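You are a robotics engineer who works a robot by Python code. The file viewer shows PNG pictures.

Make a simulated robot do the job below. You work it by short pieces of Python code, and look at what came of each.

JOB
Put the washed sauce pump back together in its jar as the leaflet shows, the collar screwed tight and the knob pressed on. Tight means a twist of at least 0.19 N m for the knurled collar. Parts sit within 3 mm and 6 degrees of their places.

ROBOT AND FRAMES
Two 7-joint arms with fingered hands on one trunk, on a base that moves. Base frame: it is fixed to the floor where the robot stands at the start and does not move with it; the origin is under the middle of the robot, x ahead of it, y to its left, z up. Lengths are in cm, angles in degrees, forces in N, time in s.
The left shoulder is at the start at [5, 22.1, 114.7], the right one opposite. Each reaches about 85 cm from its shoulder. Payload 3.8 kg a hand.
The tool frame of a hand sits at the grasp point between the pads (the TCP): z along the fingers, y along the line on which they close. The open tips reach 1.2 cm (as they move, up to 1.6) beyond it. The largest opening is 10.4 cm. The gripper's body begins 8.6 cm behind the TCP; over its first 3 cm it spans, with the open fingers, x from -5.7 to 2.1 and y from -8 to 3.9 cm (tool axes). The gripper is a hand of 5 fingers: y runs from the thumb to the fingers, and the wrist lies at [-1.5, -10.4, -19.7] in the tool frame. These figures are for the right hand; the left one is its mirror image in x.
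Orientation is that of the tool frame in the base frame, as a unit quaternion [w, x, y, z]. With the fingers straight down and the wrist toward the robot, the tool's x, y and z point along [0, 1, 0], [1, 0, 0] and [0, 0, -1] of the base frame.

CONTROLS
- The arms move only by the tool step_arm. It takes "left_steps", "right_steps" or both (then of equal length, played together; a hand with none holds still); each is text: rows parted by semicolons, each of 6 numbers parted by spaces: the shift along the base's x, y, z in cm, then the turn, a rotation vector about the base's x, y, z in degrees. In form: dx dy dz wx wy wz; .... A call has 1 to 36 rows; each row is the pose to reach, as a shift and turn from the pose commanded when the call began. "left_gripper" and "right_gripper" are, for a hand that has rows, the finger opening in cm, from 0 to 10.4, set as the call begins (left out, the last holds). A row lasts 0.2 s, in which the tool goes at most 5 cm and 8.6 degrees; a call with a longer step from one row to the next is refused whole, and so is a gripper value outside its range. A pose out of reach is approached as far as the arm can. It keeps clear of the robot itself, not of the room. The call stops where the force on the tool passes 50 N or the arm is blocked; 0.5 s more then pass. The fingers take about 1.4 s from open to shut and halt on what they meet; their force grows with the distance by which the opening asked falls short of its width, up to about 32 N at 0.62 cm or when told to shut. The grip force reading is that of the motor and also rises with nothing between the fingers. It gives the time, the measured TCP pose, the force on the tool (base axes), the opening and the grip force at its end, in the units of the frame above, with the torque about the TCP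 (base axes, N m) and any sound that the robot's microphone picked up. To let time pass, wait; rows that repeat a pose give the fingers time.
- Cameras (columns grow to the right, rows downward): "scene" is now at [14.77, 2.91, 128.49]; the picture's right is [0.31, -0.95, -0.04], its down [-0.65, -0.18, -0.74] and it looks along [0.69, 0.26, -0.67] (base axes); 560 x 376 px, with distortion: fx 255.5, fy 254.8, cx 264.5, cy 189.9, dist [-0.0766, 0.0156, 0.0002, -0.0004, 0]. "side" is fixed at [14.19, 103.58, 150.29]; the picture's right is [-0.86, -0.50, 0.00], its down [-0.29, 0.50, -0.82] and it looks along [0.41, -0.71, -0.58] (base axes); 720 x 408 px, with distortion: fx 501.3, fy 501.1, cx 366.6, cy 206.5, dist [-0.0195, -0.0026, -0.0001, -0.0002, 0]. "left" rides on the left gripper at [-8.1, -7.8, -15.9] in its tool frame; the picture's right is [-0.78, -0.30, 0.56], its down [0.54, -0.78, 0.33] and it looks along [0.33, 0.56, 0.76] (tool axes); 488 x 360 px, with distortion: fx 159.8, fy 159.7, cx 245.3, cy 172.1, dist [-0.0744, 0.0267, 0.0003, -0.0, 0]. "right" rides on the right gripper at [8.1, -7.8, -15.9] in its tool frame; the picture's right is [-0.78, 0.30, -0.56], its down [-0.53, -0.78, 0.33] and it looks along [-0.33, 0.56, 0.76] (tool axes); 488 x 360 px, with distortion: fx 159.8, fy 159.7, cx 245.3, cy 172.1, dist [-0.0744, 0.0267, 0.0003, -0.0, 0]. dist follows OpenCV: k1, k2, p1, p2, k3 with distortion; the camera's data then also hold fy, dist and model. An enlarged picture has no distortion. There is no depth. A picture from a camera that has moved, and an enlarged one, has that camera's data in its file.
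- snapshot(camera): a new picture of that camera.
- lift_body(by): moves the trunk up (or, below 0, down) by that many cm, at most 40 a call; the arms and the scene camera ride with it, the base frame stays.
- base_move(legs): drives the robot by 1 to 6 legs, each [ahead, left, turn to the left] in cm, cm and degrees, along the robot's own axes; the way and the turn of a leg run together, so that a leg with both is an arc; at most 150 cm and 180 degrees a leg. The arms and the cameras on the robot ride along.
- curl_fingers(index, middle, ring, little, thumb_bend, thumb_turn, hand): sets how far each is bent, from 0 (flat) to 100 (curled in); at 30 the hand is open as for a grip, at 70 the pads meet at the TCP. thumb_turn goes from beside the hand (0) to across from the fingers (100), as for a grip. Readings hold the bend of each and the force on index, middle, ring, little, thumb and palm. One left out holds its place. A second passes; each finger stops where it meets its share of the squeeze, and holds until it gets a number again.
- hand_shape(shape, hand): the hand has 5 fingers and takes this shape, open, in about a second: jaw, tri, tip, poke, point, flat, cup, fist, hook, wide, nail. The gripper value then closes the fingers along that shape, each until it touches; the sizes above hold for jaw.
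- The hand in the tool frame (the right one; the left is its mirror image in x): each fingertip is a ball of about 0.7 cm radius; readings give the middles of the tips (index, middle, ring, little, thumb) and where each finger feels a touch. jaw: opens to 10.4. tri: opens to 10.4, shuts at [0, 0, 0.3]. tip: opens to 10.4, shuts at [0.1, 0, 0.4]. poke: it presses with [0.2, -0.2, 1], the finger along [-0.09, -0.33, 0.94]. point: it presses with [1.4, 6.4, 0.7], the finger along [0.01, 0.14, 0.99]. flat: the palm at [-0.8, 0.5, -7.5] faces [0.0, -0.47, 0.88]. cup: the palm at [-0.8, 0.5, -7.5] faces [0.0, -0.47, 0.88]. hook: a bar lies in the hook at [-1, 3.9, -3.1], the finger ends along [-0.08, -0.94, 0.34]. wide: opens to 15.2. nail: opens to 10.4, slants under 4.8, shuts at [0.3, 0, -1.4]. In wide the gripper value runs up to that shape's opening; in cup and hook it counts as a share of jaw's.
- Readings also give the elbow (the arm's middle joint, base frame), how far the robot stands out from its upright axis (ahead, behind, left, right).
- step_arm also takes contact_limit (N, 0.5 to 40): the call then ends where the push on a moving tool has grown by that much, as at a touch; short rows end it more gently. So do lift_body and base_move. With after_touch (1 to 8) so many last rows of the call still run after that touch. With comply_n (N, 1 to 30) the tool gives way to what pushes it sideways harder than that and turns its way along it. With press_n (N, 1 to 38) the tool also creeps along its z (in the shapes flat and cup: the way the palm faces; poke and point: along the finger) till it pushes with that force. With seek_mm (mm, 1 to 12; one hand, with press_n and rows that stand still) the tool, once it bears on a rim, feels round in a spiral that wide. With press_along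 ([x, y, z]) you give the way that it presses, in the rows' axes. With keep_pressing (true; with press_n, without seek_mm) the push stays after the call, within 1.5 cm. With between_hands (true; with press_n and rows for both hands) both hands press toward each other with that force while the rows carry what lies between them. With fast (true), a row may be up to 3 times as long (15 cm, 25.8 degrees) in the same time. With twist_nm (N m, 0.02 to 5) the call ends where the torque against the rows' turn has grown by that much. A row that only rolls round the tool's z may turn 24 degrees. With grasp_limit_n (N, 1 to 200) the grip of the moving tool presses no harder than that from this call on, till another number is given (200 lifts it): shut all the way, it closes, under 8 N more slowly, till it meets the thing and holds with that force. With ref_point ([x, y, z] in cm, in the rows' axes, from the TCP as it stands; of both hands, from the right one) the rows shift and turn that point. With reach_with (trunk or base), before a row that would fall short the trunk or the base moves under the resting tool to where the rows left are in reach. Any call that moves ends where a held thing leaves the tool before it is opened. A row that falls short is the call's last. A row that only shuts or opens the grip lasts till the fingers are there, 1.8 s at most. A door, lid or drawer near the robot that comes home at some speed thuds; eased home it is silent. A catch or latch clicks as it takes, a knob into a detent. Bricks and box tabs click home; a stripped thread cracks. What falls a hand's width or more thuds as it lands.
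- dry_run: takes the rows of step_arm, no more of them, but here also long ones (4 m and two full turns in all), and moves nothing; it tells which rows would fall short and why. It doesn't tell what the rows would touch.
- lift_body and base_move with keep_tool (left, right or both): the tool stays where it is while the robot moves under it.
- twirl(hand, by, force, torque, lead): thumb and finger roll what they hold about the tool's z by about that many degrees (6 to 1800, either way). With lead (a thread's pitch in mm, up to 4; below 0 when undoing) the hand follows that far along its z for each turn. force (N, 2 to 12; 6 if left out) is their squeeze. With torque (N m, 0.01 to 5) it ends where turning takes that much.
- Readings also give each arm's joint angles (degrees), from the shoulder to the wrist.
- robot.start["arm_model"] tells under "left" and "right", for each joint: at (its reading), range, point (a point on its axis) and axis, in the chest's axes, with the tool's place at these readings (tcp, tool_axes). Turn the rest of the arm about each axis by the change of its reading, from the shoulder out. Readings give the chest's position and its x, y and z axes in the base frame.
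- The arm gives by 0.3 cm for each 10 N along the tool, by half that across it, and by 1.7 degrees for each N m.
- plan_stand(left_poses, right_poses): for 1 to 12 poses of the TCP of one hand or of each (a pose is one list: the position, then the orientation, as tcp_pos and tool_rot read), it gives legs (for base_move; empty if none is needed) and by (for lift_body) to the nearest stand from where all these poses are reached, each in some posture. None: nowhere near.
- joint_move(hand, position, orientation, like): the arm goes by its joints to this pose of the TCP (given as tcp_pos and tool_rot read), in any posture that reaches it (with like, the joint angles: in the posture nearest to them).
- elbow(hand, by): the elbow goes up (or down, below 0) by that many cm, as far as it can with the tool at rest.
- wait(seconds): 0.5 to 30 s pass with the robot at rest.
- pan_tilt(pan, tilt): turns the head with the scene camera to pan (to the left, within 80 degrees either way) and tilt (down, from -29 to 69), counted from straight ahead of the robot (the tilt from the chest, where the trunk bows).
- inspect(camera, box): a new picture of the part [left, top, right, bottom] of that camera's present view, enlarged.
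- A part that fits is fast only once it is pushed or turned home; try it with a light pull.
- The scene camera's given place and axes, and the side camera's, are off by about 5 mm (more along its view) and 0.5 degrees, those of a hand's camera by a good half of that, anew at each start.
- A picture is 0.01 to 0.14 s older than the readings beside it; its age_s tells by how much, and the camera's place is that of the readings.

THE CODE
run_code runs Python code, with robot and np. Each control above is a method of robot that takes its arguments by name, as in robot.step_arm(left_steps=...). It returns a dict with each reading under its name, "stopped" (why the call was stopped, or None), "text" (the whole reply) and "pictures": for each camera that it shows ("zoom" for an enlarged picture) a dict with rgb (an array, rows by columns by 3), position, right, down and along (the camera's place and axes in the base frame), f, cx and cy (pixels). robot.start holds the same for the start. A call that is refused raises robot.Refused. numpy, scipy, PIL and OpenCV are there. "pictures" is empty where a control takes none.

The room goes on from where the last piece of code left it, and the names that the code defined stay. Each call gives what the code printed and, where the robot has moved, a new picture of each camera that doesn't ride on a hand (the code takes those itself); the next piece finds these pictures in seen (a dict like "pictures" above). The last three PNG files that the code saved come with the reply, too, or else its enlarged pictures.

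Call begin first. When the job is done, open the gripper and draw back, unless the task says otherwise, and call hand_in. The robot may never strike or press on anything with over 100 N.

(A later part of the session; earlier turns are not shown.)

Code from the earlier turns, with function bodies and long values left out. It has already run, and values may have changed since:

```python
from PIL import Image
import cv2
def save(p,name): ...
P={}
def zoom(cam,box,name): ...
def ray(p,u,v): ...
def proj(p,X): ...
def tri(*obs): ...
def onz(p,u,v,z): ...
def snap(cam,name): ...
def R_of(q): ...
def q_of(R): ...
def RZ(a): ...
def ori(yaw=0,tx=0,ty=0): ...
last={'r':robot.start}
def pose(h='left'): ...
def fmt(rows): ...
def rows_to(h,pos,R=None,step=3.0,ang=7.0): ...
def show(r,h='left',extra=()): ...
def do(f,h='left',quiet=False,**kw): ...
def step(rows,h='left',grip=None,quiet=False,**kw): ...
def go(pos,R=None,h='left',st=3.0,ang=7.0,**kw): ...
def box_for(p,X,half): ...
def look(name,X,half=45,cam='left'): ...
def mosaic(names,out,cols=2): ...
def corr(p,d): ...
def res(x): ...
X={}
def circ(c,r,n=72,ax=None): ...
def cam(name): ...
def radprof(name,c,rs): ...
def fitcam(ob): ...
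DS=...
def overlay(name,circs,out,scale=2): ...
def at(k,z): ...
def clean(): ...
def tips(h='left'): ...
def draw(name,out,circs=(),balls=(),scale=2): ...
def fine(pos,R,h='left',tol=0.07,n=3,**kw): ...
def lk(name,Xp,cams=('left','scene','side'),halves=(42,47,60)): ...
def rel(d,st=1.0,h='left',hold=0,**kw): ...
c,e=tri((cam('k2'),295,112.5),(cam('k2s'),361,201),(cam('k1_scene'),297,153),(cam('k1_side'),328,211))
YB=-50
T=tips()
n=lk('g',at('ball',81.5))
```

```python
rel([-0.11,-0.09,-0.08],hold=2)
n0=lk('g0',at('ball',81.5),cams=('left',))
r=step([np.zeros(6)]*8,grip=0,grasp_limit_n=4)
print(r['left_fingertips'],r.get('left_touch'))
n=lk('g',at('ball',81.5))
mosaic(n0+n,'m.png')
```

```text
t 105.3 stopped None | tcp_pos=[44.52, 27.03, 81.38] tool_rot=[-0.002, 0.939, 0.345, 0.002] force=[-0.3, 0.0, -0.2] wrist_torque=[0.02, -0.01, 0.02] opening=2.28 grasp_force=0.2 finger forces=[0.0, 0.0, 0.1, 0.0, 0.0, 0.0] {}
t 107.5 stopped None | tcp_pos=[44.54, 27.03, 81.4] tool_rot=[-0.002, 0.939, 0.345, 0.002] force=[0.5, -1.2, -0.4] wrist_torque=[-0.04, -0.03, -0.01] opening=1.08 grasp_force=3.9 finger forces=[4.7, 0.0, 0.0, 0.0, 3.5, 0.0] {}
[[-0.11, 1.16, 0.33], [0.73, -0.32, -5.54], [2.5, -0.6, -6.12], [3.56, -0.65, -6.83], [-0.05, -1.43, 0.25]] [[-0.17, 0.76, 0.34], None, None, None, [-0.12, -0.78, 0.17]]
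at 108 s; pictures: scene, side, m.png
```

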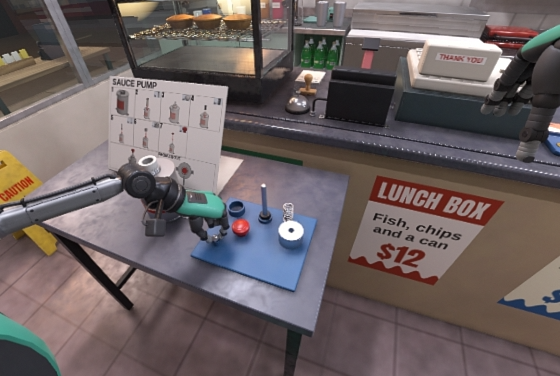

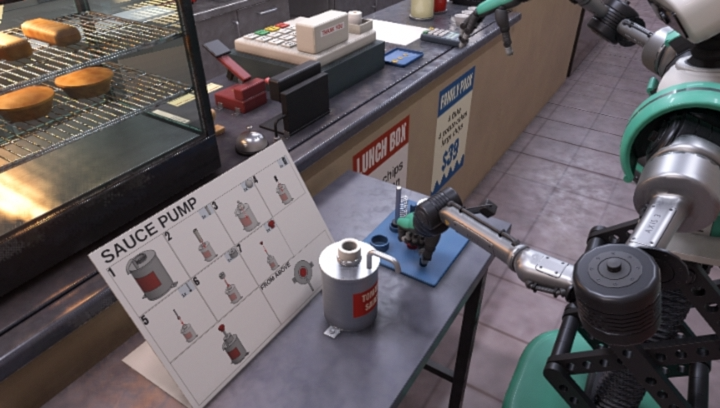

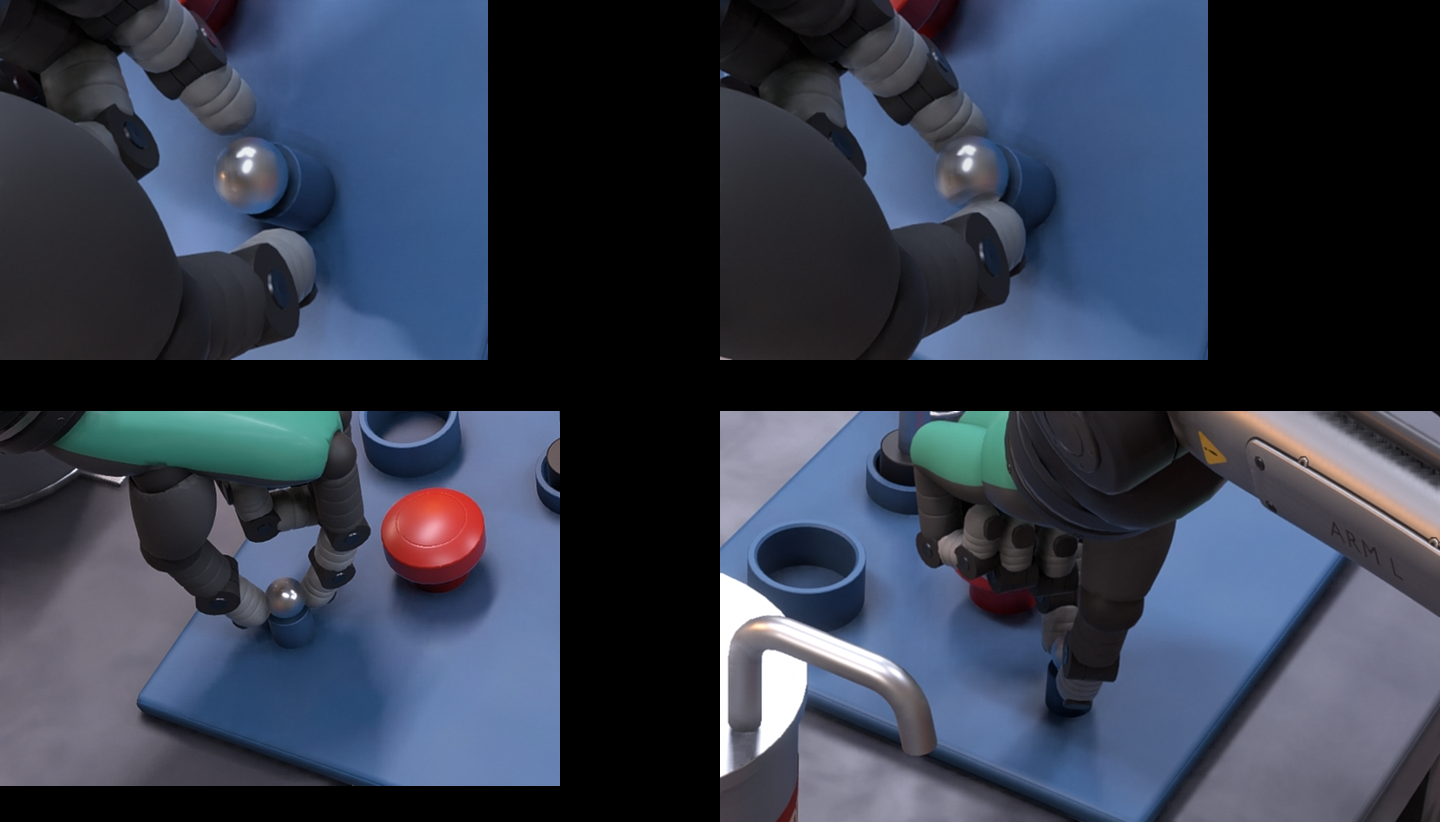

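```python
r=rel([0,0,1.0],st=0.2,hold=4)
print(r['left_fingertips'],r.get('left_touch'))
n0=lk('g0',pose()[0],cams=('left','scene'))
r=do('wait',seconds=3)
print(r['left_fingertips'],r.get('left_touch'))
n=lk('g',pose()[0],cams=('left','scene'))
mosaic(n0+n,'m.png')
```

```text
t 109.4 stopped None | tcp_pos=[44.46, 27.08, 82.34] tool_rot=[-0.003, 0.939, 0.345, 0.002] force=[0.5, -0.3, -1.0] wrist_torque=[0.0, 0.03, 0.01] opening=1.08 grasp_force=3.8 finger forces=[4.2, 0.0, 0.0, 0.0, 4.1, 0.0] {}
[[-0.11, 1.16, 0.33], [0.73, -0.32, -5.54], [2.5, -0.6, -6.12], [3.56, -0.65, -6.83], [-0.05, -1.43, 0.25]] [[-0.13, 0.84, 0.34], None, None, None, [-0.02, -0.79, 0.16]]
t 112.4 stopped None | tcp_pos=[44.45, 27.08, 82.33] tool_rot=[-0.003, 0.939, 0.345, 0.002] force=[0.4, 1.0, -0.5] wrist_torque=[-0.03, -0.02, -0.01] opening=1.08 grasp_force=3.6 finger forces=[4.0, 0.0, 0.0, 0.0, 4.0, 0.0] {}
[[-0.11, 1.16, 0.33], [0.73, -0.32, -5.54], [2.5, -0.6, -6.12], [3.56, -0.65, -6.83], [-0.05, -1.43, 0.25]] [[-0.18, 0.84, 0.36], None, None, None, [-0.05, -0.8, 0.22]]
at 112 s; pictures: scene, side, m.png
```

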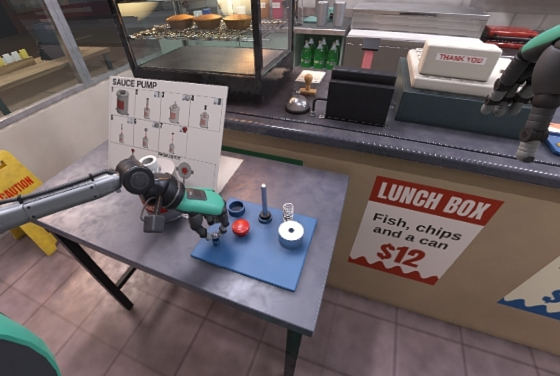

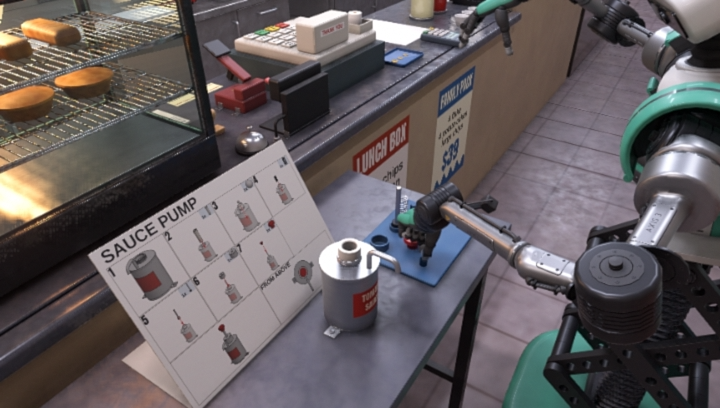

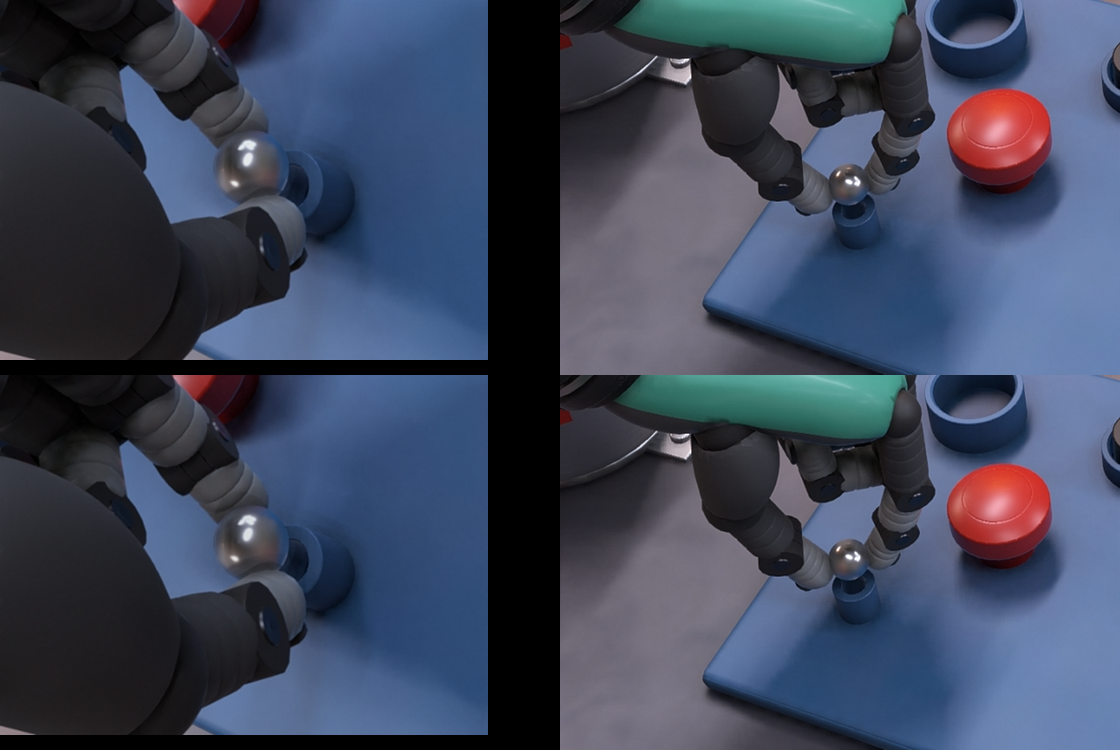

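```python
AX=np.array([51.2,45.76])
def ax(z,off=(0,0,0),R=None):
    R=R if R is not None else ori(YB)
    o=R.apply(np.array(off,float)); return np.array([AX[0]-o[0],AX[1]-o[1],z])
r=rel([0,0,17],st=1.0)
if not r['stopped']:
    r=go(ax(99.3,(-0.12,0,0)),ori(YB),st=1.0)
if not r['stopped']:
    go(ax(96.3,(-0.12,0,0)),ori(YB),st=0.4,contact_limit=2)
    fine(ax(96.3,(-0.12,0,0)),ori(YB),tol=0.12,n=2)
r=last['r'];print(r['left_fingertips'],r.get('left_touch'))
p,R=pose(); b=p+R.apply([-0.12,0,0.25]); print(b)
n=lk('g',at('neck',95.3))
for k in n: draw(k,None,circs=[(np.r_[AX,94.7],2.02),(np.r_[AX,94.7],1.3)],balls=[(b,0.8)],scale=1)
mosaic([k+'_o' for k in n],'m.png')
```

```text
t 116.3 stopped None | tcp_pos=[44.47, 27.07, 99.36] tool_rot=[-0.002, 0.939, 0.345, 0.002] force=[-0.6, 0.1, -0.1] wrist_torque=[0.01, 0.02, -0.01] opening=1.15 grasp_force=3.9 finger forces=[4.0, 0.0, 0.0, 0.1, 3.9, 0.0] {}
t 120.9 stopped None | tcp_pos=[51.4, 45.88, 99.23] tool_rot=[0.001, 0.941, 0.339, 0.001] force=[-0.2, -0.2, 0.1] wrist_torque=[-0.02, -0.02, 0.02] opening=1.16 grasp_force=3.7 finger forces=[3.9, 0.0, 0.1, 0.0, 3.9, 0.0] {}
t 123.0 stopped None | tcp_pos=[51.09, 45.8, 96.47] tool_rot=[0.001, 0.939, 0.345, 0.0] force=[0.6, -0.1, -0.3] wrist_torque=[-0.01, 0.03, -0.03] opening=1.13 grasp_force=4.4 finger forces=[3.8, 0.1, 0.1, 0.0, 4.0, 0.0] {}
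t 124.3 stopped None | tcp_pos=[51.13, 46.13, 96.42] tool_rot=[0.0, 0.94, 0.34, 0.001] force=[-0.1, 0.3, -0.4] wrist_torque=[-0.02, 0.01, 0.03] opening=1.13 grasp_force=3.8 finger forces=[3.9, 0.0, 0.0, 0.0, 4.0, 0.0] {}
[[-0.11, 1.16, 0.33], [0.73, -0.32, -5.54], [2.5, -0.6, -6.12], [3.56, -0.65, -6.83], [0.06, -1.36, 0.35]] [[-0.09, 0.7, 0.28], None, None, None, [-0.2, -0.81, 0.18]]
[51.0382368  46.0534048  96.16977472]
at 124 s; pictures: scene, side, m.png
```

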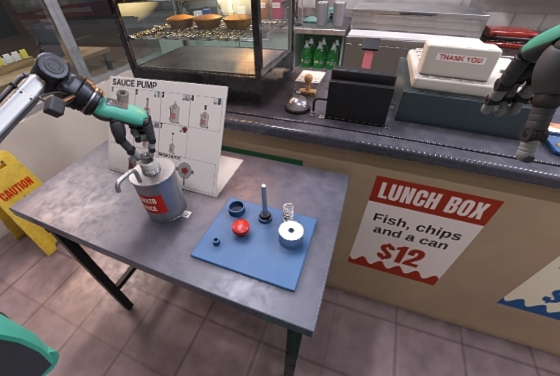

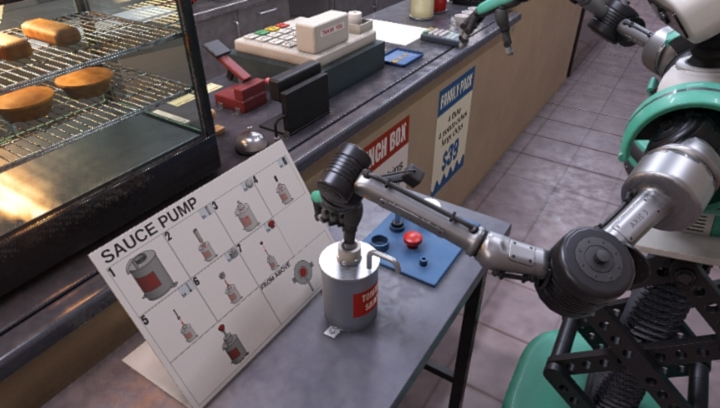

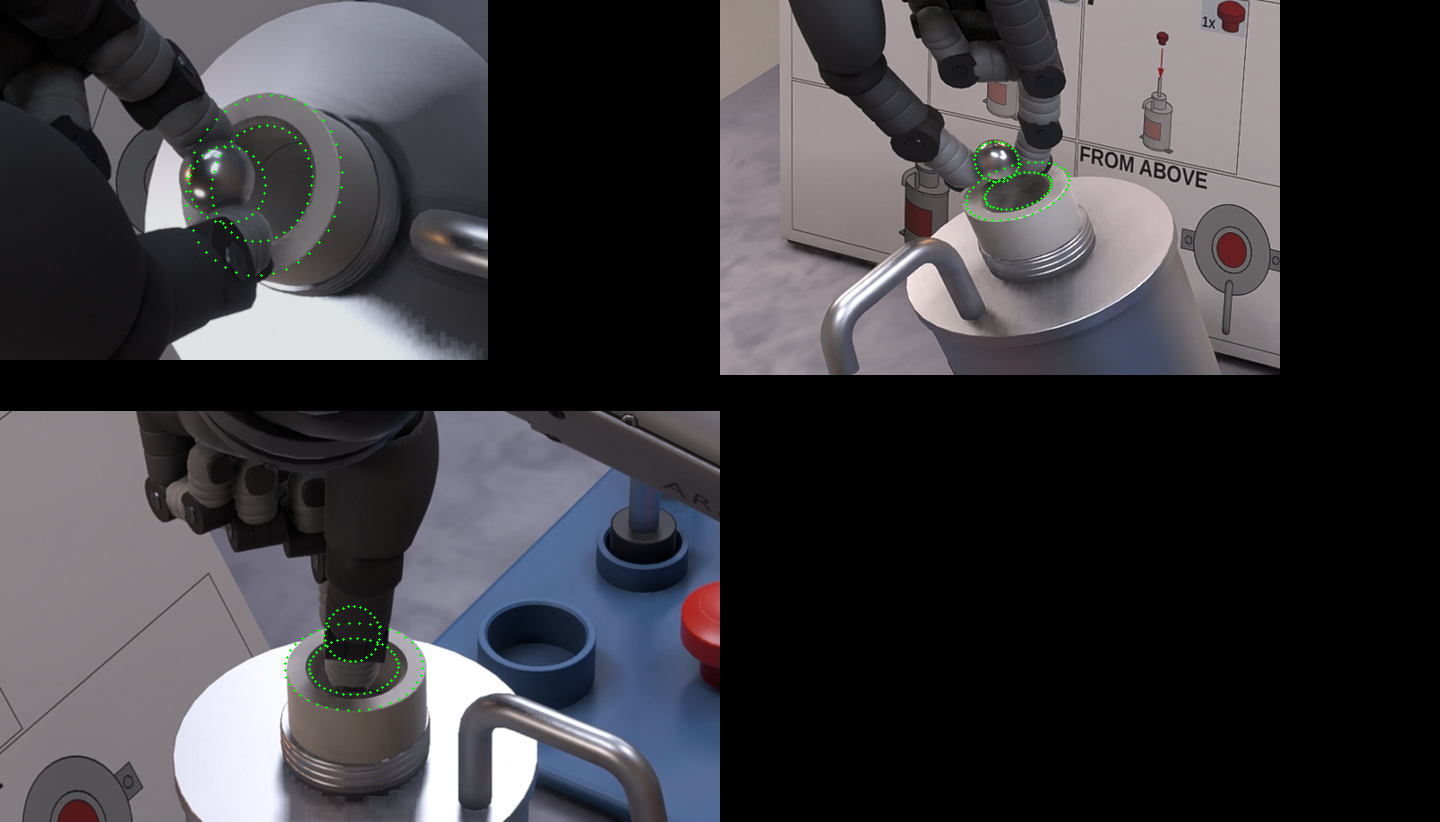

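```python
rel([0.04,-0.3,-0.3],st=0.12,hold=2,contact_limit=2)
p,R=pose(); b=p+R.apply([0,0.08,0.12]); print(b)
n=lk('g',at('neck',95.3))
for k in n: draw(k,None,circs=[(np.r_[AX,94.7],2.02),(np.r_[AX,94.7],1.3)],balls=[(b,0.8)],scale=1)
mosaic([k+'_o' for k in n],'m.png')
```

```text
t 125.7 stopped None | tcp_pos=[51.29, 45.6, 95.91] tool_rot=[0.0, 0.94, 0.34, 0.001] force=[1.2, -0.2, -0.1] wrist_torque=[-0.01, 0.0, 0.02] opening=1.13 grasp_force=4.2 finger forces=[4.3, 0.1, 0.0, 0.0, 4.2, 0.1] {}
[51.34140267 45.53859246 95.79005468]
at 126 s; pictures: scene, side, m.png
```

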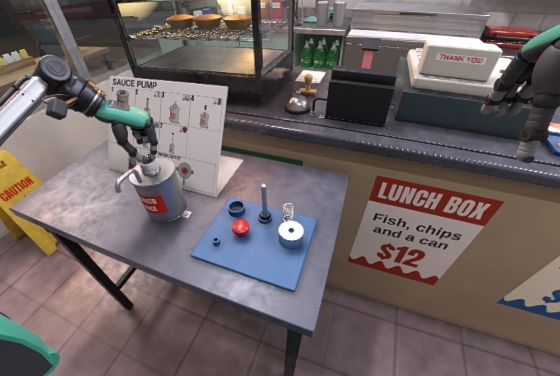

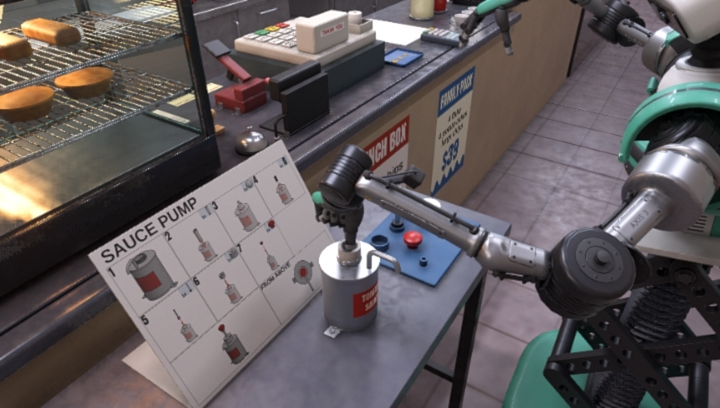

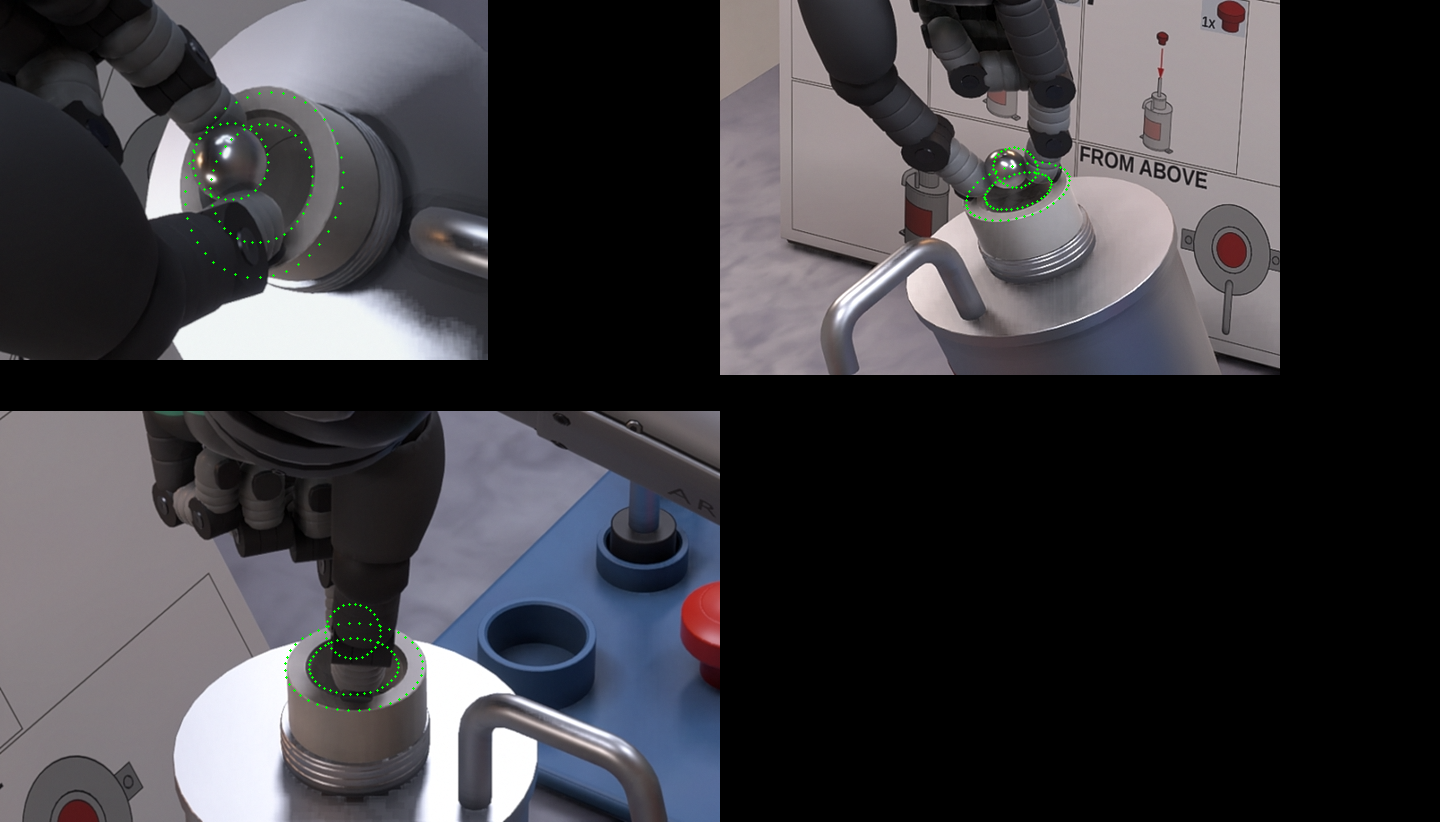

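```python
r=step([np.zeros(6)]*5,grip=2.3)
print(r['text'][-700:]); print([k for k in r if k not in robot.start])
n=lk('g',at('neck',95.3),cams=('left','scene'))
rel([0,0,5],st=1)
# put the camera over the bore
R=ori(0); camoff=R.apply([-8.1,-7.8,-15.9])
go(np.r_[AX-camoff[:2],101.5],R,st=2)
n2=lk('bore',np.r_[AX,90],cams=('left',))
mosaic(n+n2,'m.png')
```

```text
t 128.0 stopped None | tcp_pos=[51.3, 45.58, 95.91] tool_rot=[0.0, 0.94, 0.34, 0.001] force=[0.6, -0.5, 0.2] wrist_torque=[-0.04, 0.0, 0.02] opening=2.4 grasp_force=0.1 finger forces=[0.3, 0.0, 0.0, 0.0, 0.1, 0.0] {'heard': 'thud'}
rasp_force: 0.0
right_shape: jaw
right_bend: [30.0, 30.0, 30.0, 30.0, 30.0, 97.0]
right_finger forces: [0.0, 0.0, 0.0, 0.0, 0.1, 0.0]
right_fingertips: [[0.6, 5.8, 0.33], [-1.04, 5.85, 0.34], [-2.79, 5.9, 0.03], [-4.26, 5.75, -1.9], [0.0, -5.88, 0.16]]
right_joint angles: [100.4, 49.9, -60.6, 112.8, -109.5, 99.5, -124.4]
right_elbow: [25.81, -42.92, 116.81]
left joints allow a turn about the tool's z of: [50.0, -130.0]
trunk travel left (down, up): [-22.3, 23.3]
robot x, y, heading: [-0.03, 0.01, -0.3]
stands out: [57.7, 31.7, 60.1, 50.3]
chest position: [1.13, -0.08, 114.97]
chest axes: [[0.9898, 0.0, -0.1427], [0.0, 1.0, 0.0], [0.1427, 0.0, 0.9898]]
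head pan, tilt: [18.5, 34.5]
heard: thud
['left_mean force', 'left_touch', 'right_mean force', "left joints allow a turn about the tool's z of", 'heard']
t 129.5 stopped None | tcp_pos=[51.24, 45.68, 101.03] tool_rot=[-0.001, 0.94, 0.34, 0.0] force=[0.0, -0.3, 0.4] wrist_torque=[-0.02, 0.0, 0.01] opening=2.39 grasp_force=0.1 finger forces=[0.0, 0.1, 0.1, 0.0, 0.0, 0.0] {}
t 131.6 stopped None | tcp_pos=[59.09, 53.91, 101.5] tool_rot=[0.004, 0.705, 0.709, -0.002] force=[0.5, 0.6, -0.5] wrist_torque=[-0.02, -0.03, 0.03] opening=2.39 grasp_force=0.1 finger forces=[0.0, 0.0, 0.0, 0.1, 0.0, 0.1] {}
at 132 s; pictures: scene, side, m.png
```

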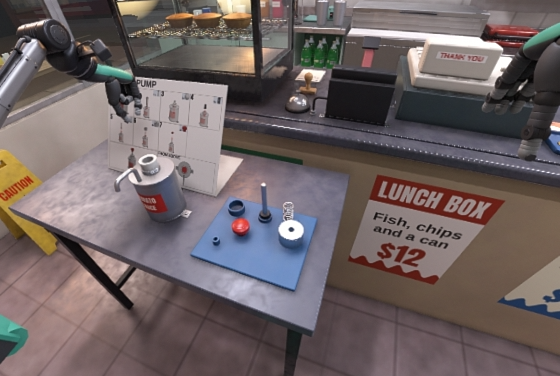

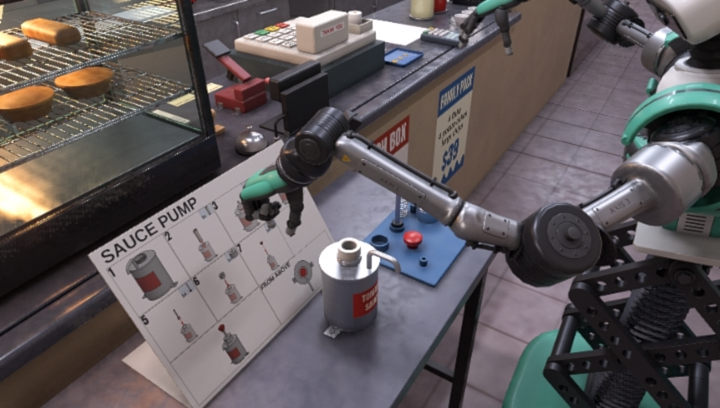

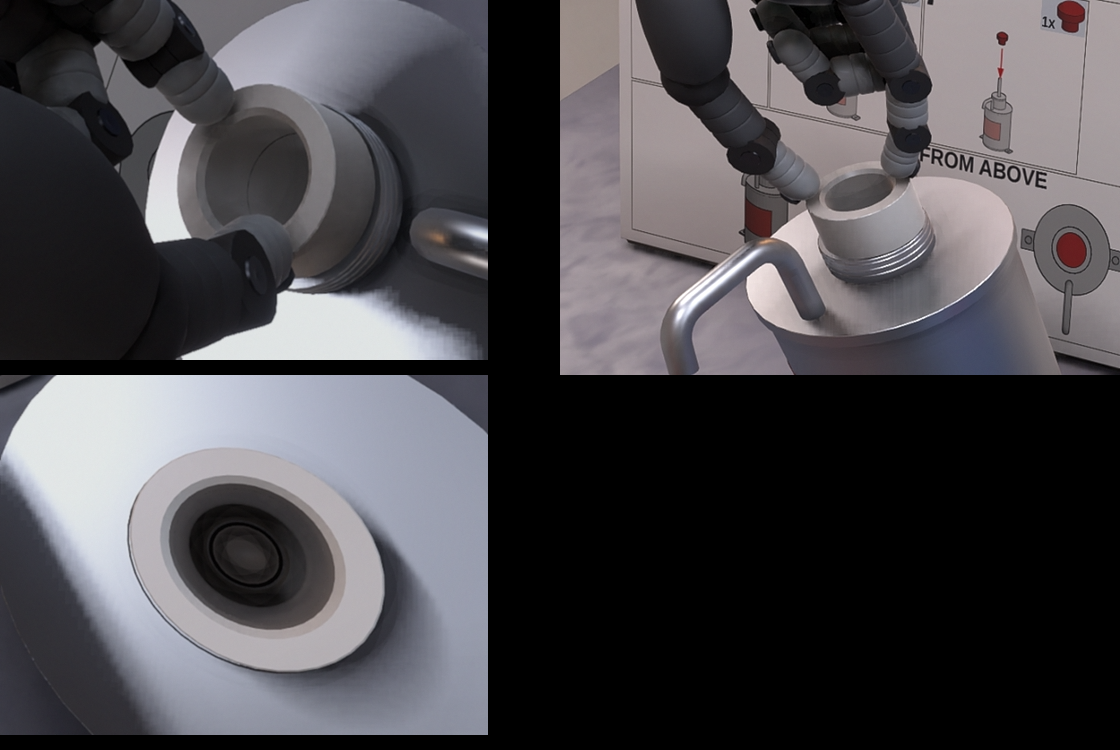

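```python
im=P['bore_left']['rgb'][100:260,160:330].astype(float); im=(np.clip(im/70,0,1)**0.8*255).astype('uint8')
Image.fromarray(cv2.resize(im,None,fx=3,fy=3,interpolation=cv2.INTER_CUBIC)).save('a.png')
X['spring']=np.array([56.52,13.08,84.05])
YS=-30
go((52,30,101),ori(YS))
go(at('spring',96),ori(YS),grip=4.0)
go(at('spring',87.5),ori(YS),st=1,contact_limit=2.5)
T=tips(); print(T.round(2))
n=lk('sp',at('spring',84),halves=(42,47,60))
for k in n: draw(k,None,circs=[(X['spring'],1.15),(at('spring',79.05),1.15)],balls=[(T[0],0.7),(T[4],0.7)],scale=1)
mosaic([k+'_o' for k in n],'m.png')
```

```text
t 133.8 stopped None | tcp_pos=[51.82, 30.01, 100.94] tool_rot=[-0.002, 0.865, 0.501, 0.002] force=[0.8, 0.2, 0.7] wrist_torque=[0.0, 0.03, 0.0] opening=2.39 grasp_force=0.1 finger forces=[0.1, 0.0, 0.1, 0.0, 0.0, 0.1] {}
t 135.8 stopped None | tcp_pos=[56.53, 13.08, 96.07] tool_rot=[-0.003, 0.867, 0.498, 0.001] force=[0.0, -0.6, 0.2] wrist_torque=[-0.03, 0.01, -0.01] opening=4.0 grasp_force=0.1 finger forces=[0.0, 0.0, 0.0, 0.1, 0.0, 0.0] {}
t 139.7 stopped None | tcp_pos=[56.56, 13.12, 87.41] tool_rot=[0.002, 0.865, 0.502, -0.001] force=[-0.3, -0.9, -0.6] wrist_torque=[0.0, 0.03, 0.01] opening=4.0 grasp_force=0.1 finger forces=[0.0, 0.1, 0.1, 0.0, 0.0, 0.0] {}
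[[59.   11.8  87.03]
 [56.66 14.08 92.08]
 [57.12 15.69 93.09]
 [57.61 16.69 93.59]
 [54.15 14.47 87.17]]
at 140 s; pictures: scene, side, a.png, m.png
```

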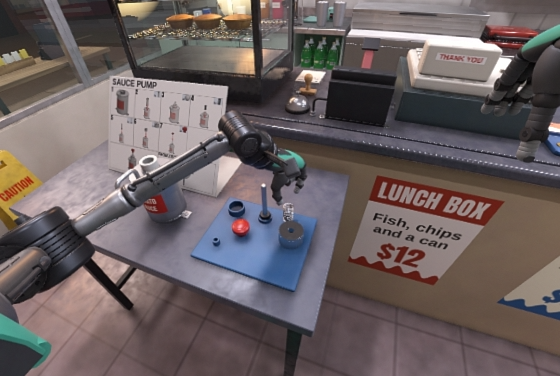

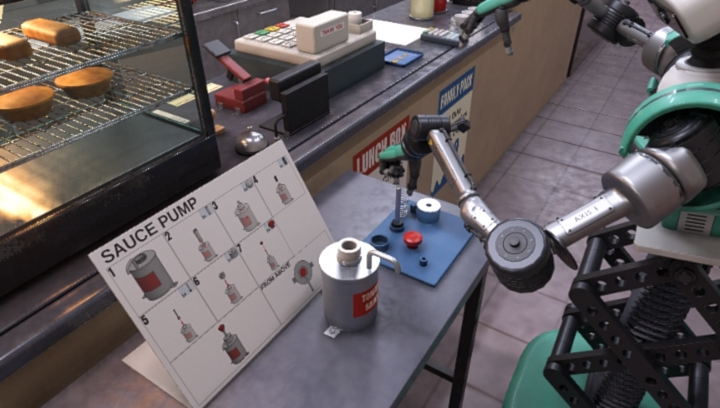

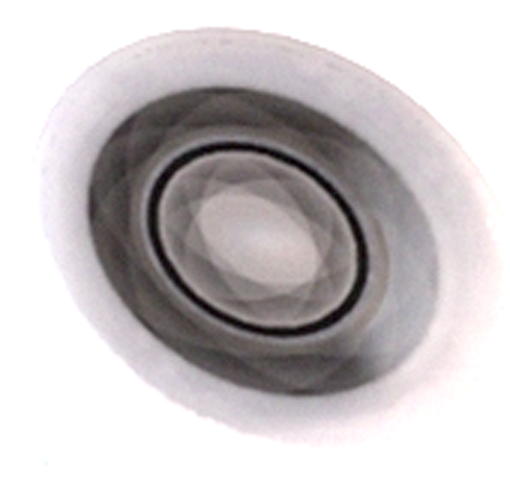

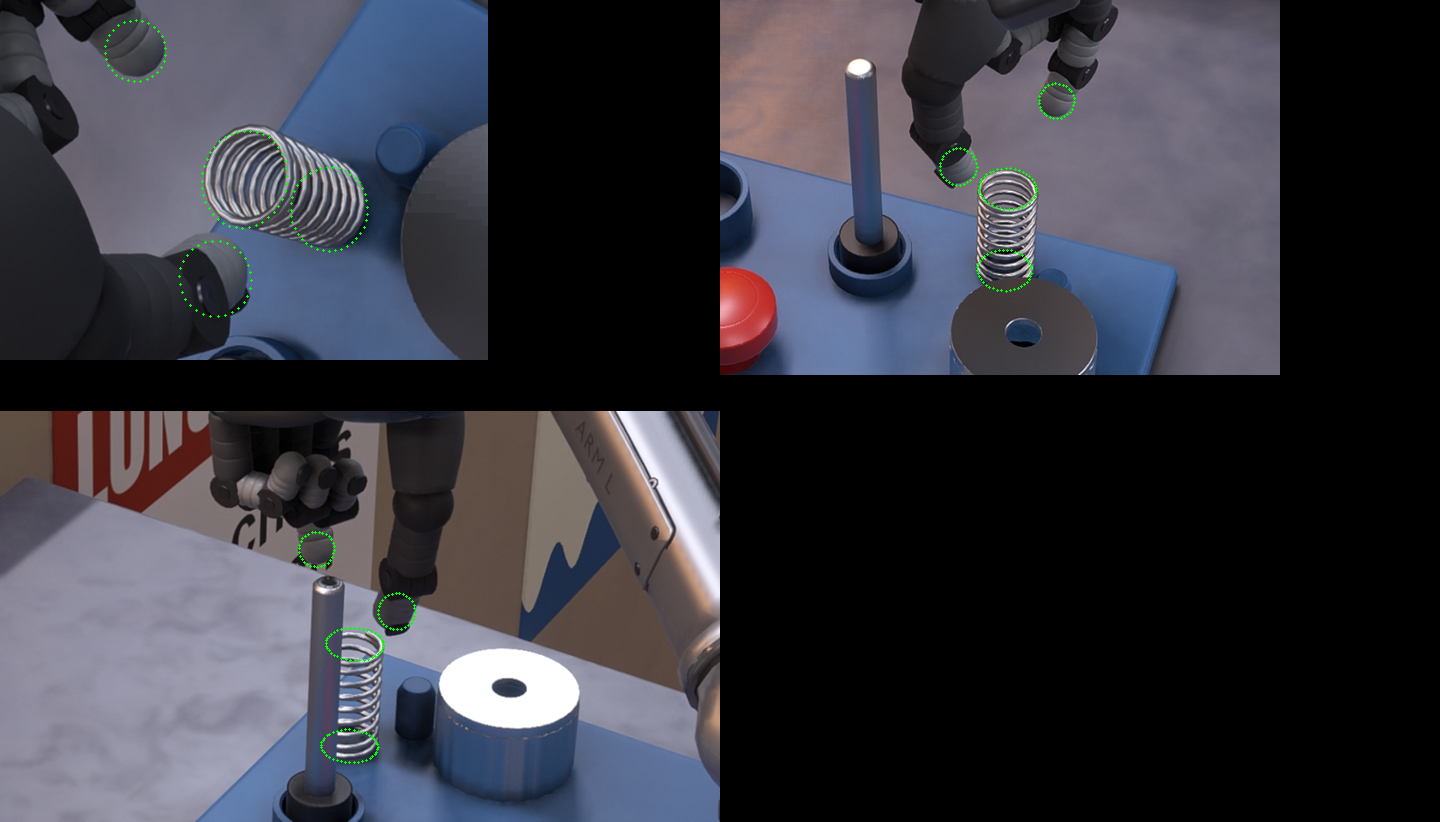

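```python
r=go(at('spring',83.65),ori(YS),st=0.4,contact_limit=2.5)
r=step([np.zeros(6)]*3,grip=3.1)
T=tips(); print(T.round(2))
n=lk('sp',at('spring',84),halves=(42,47,60))
for k in n: draw(k,None,circs=[(X['spring'],1.15),(at('spring',83.3),1.15)],balls=[(T[0],0.7),(T[4],0.7)],scale=1)
mosaic([k+'_o' for k in n],'m.png')
```

```text
t 142.1 stopped None | tcp_pos=[56.57, 13.11, 83.67] tool_rot=[0.002, 0.867, 0.498, -0.002] force=[-0.3, 0.0, 0.0] wrist_torque=[-0.03, -0.01, 0.03] opening=4.0 grasp_force=0.0 finger forces=[0.0, 0.1, 0.0, 0.1, 0.1, 0.0] {}
t 143.5 stopped None | tcp_pos=[56.56, 13.1, 83.68] tool_rot=[0.002, 0.867, 0.498, -0.002] force=[1.2, 0.1, 0.2] wrist_torque=[0.02, -0.03, 0.01] opening=3.18 grasp_force=0.1 finger forces=[0.1, 0.0, 0.0, 0.0, 0.0, 0.0] {}
[[58.52 11.97 83.29]
 [56.64 14.19 88.37]
 [57.23 15.61 89.17]
 [57.66 16.67 89.86]
 [54.51 14.19 83.33]]
at 144 s; pictures: scene, side, m.png
```

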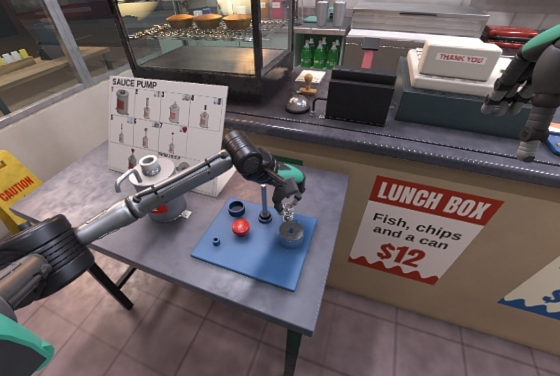

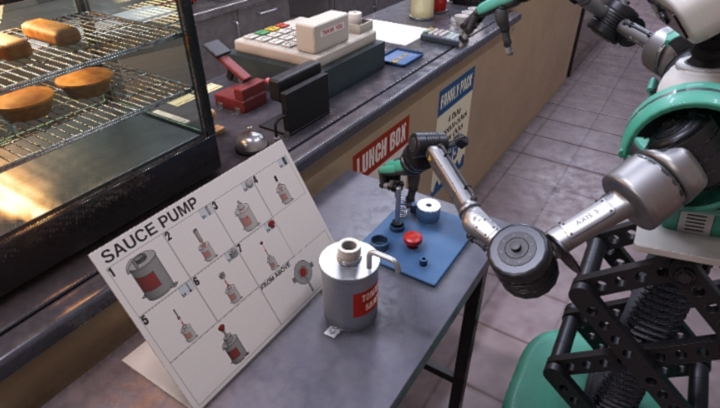

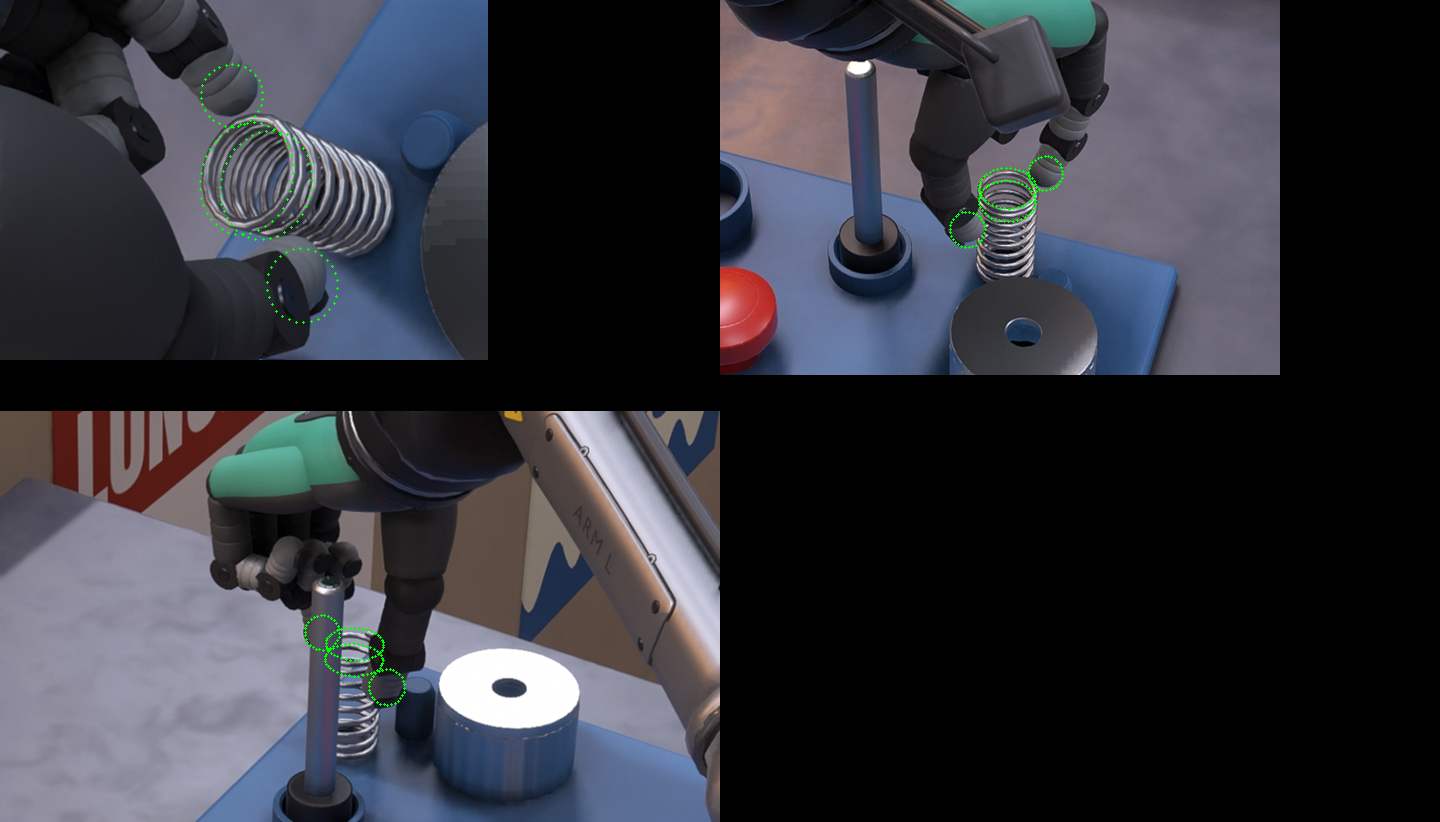

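```python
rel([-0.04,-0.07,-0.05],hold=2)
r=step([np.zeros(6)]*8,grip=0,grasp_limit_n=4)
print(r['left_fingertips'],r.get('left_touch'))
n0=lk('g0',at('spring',82.5),cams=('left','scene'))
if r['left_finger forces'][0]>2 and r['left_finger forces'][4]>2:
    r=rel([0,0,1.5],st=0.25,hold=2)
    print(r['left_fingertips'],r.get('left_touch'))
n=lk('g',at('spring',83.5),cams=('left','scene'))
mosaic(n0+n,'m.png')
```

```text
t 144.3 stopped None | tcp_pos=[56.49, 12.94, 83.75] tool_rot=[0.002, 0.867, 0.498, -0.002] force=[0.2, -0.2, -0.7] wrist_torque=[0.04, 0.02, 0.03] opening=3.21 grasp_force=0.0 finger forces=[0.0, 0.0, 0.1, 0.1, 0.0, 0.0] {}
t 146.4 stopped None | tcp_pos=[56.49, 12.93, 83.75] tool_rot=[0.002, 0.867, 0.498, -0.002] force=[-0.2, 1.4, 0.1] wrist_torque=[-0.01, 0.0, 0.01] opening=2.28 grasp_force=4.4 finger forces=[3.1, 0.1, 0.0, 0.0, 3.0, 0.0] {}
[[-0.08, 1.83, 0.37], [0.82, -0.32, -5.5], [2.48, -0.59, -6.25], [3.53, -0.64, -6.74], [-0.01, -1.72, 0.24]] [[-0.11, 1.31, 0.4], None, None, None, [0.1, -1.2, 0.31]]
t 148.2 stopped None | tcp_pos=[56.46, 12.93, 85.22] tool_rot=[0.002, 0.868, 0.497, -0.002] force=[0.2, 0.6, -0.3] wrist_torque=[-0.03, 0.03, 0.0] opening=2.27 grasp_force=4.4 finger forces=[3.1, 0.0, 0.0, 0.0, 2.8, 0.0] {}
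[[-0.08, 1.83, 0.37], [0.82, -0.32, -5.5], [2.48, -0.59, -6.25], [3.53, -0.64, -6.74], [-0.01, -1.72, 0.24]] [[-0.14, 1.3, 0.33], None, None, None, [0.1, -1.22, 0.3]]
at 148 s; pictures: scene, side, m.png
```

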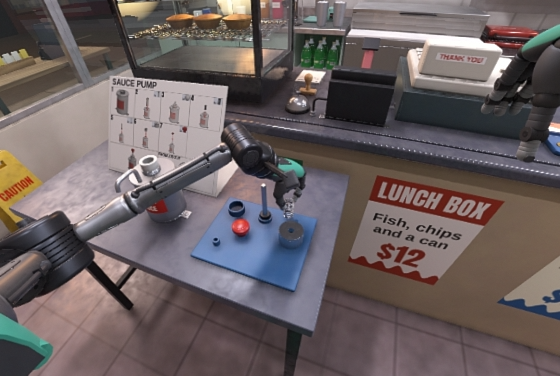

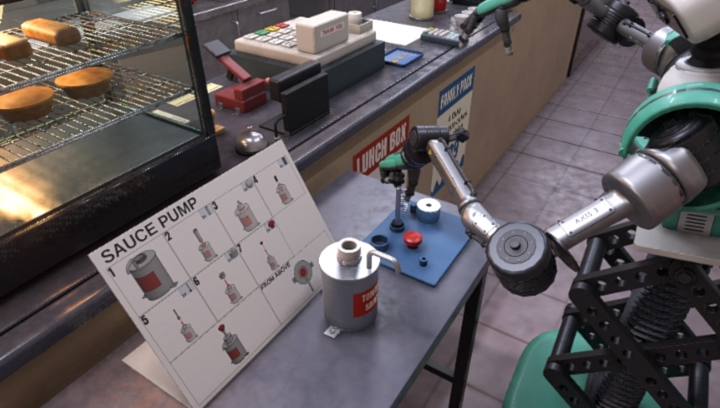

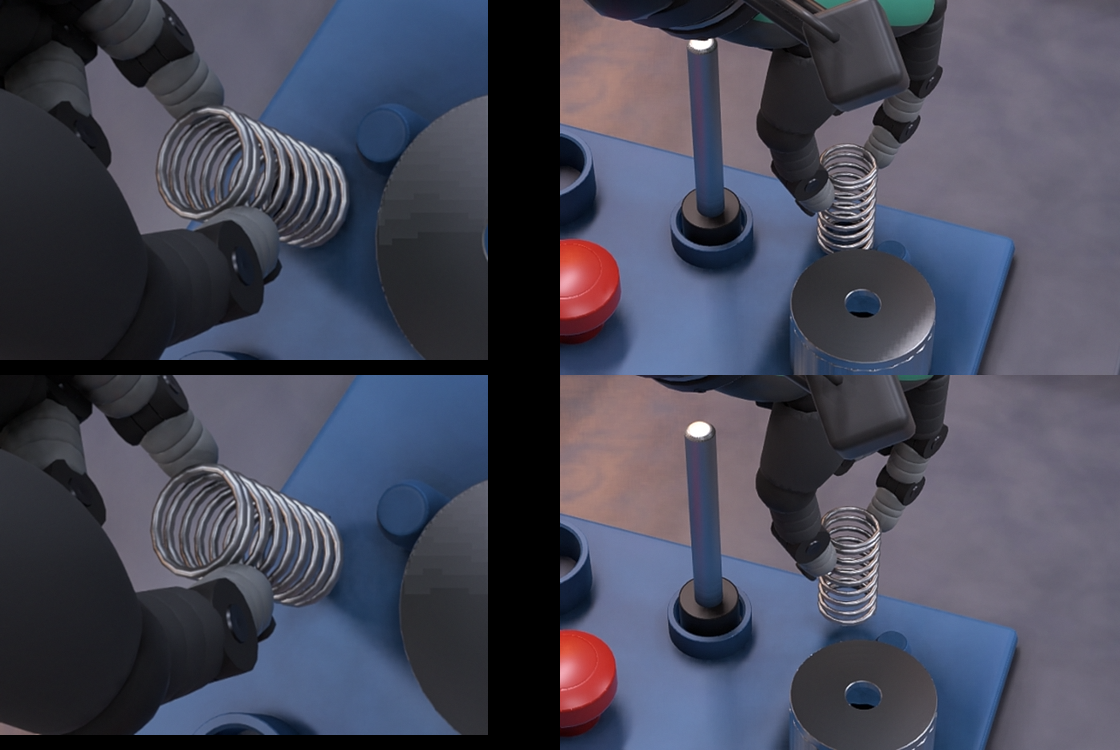

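```python
r=rel([0,0,16],st=1.2)
if not r['stopped']:
    r=go(ax(101.2),ori(-50),st=1.3)
    r=go(ax(100.0),ori(-50),st=0.3,contact_limit=2)
print(r['left_fingertips'],r.get('left_touch'))
p,R=pose(); top=p+R.apply([0,0.05,-0.35]); bot=p+R.apply([0,0.05,4.7]); print(top,bot)
n=lk('g',at('neck',96.5))
for k in n: draw(k,None,circs=[(np.r_[AX,94.7],2.02),(top,1.18),(bot,1.18)],scale=2)
for k,f in zip(n,'abc'): Image.fromarray(P[k+'_o']['rgb']).save(f+'.png')
```

```text
t 151.4 stopped None | tcp_pos=[56.4, 12.88, 101.18] tool_rot=[0.002, 0.868, 0.497, -0.002] force=[0.4, 1.1, -0.7] wrist_torque=[0.0, 0.03, -0.03] opening=2.27 grasp_force=3.8 finger forces=[3.1, 0.1, 0.1, 0.0, 2.9, 0.0] {}
t 157.0 stopped None | tcp_pos=[51.08, 45.9, 101.14] tool_rot=[-0.002, 0.939, 0.343, 0.0] force=[-0.2, 0.2, -0.3] wrist_torque=[0.01, -0.04, 0.0] opening=2.02 grasp_force=4.2 finger forces=[3.1, 0.1, 0.1, 0.0, 3.2, 0.0] {}
t 158.2 stopped None | tcp_pos=[51.43, 45.76, 99.97] tool_rot=[-0.003, 0.939, 0.343, 0.0] force=[0.0, 0.1, -0.8] wrist_torque=[0.0, 0.02, -0.02] opening=2.02 grasp_force=4.2 finger forces=[3.1, 0.0, 0.1, 0.0, 3.2, 0.1] {}
[[-0.03, 1.8, 0.48], [0.82, -0.32, -5.5], [2.48, -0.59, -6.25], [3.6, -0.77, -6.87], [-0.01, -1.72, 0.24]] [[-0.12, 1.29, 0.45], None, None, None, [0.09, -1.17, 0.29]]
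[ 51.46294846  45.71979999 100.31971182] [51.4525491  45.74826937 95.26980278]
at 158 s; pictures: scene, side, a.png, b.png, c.png
```

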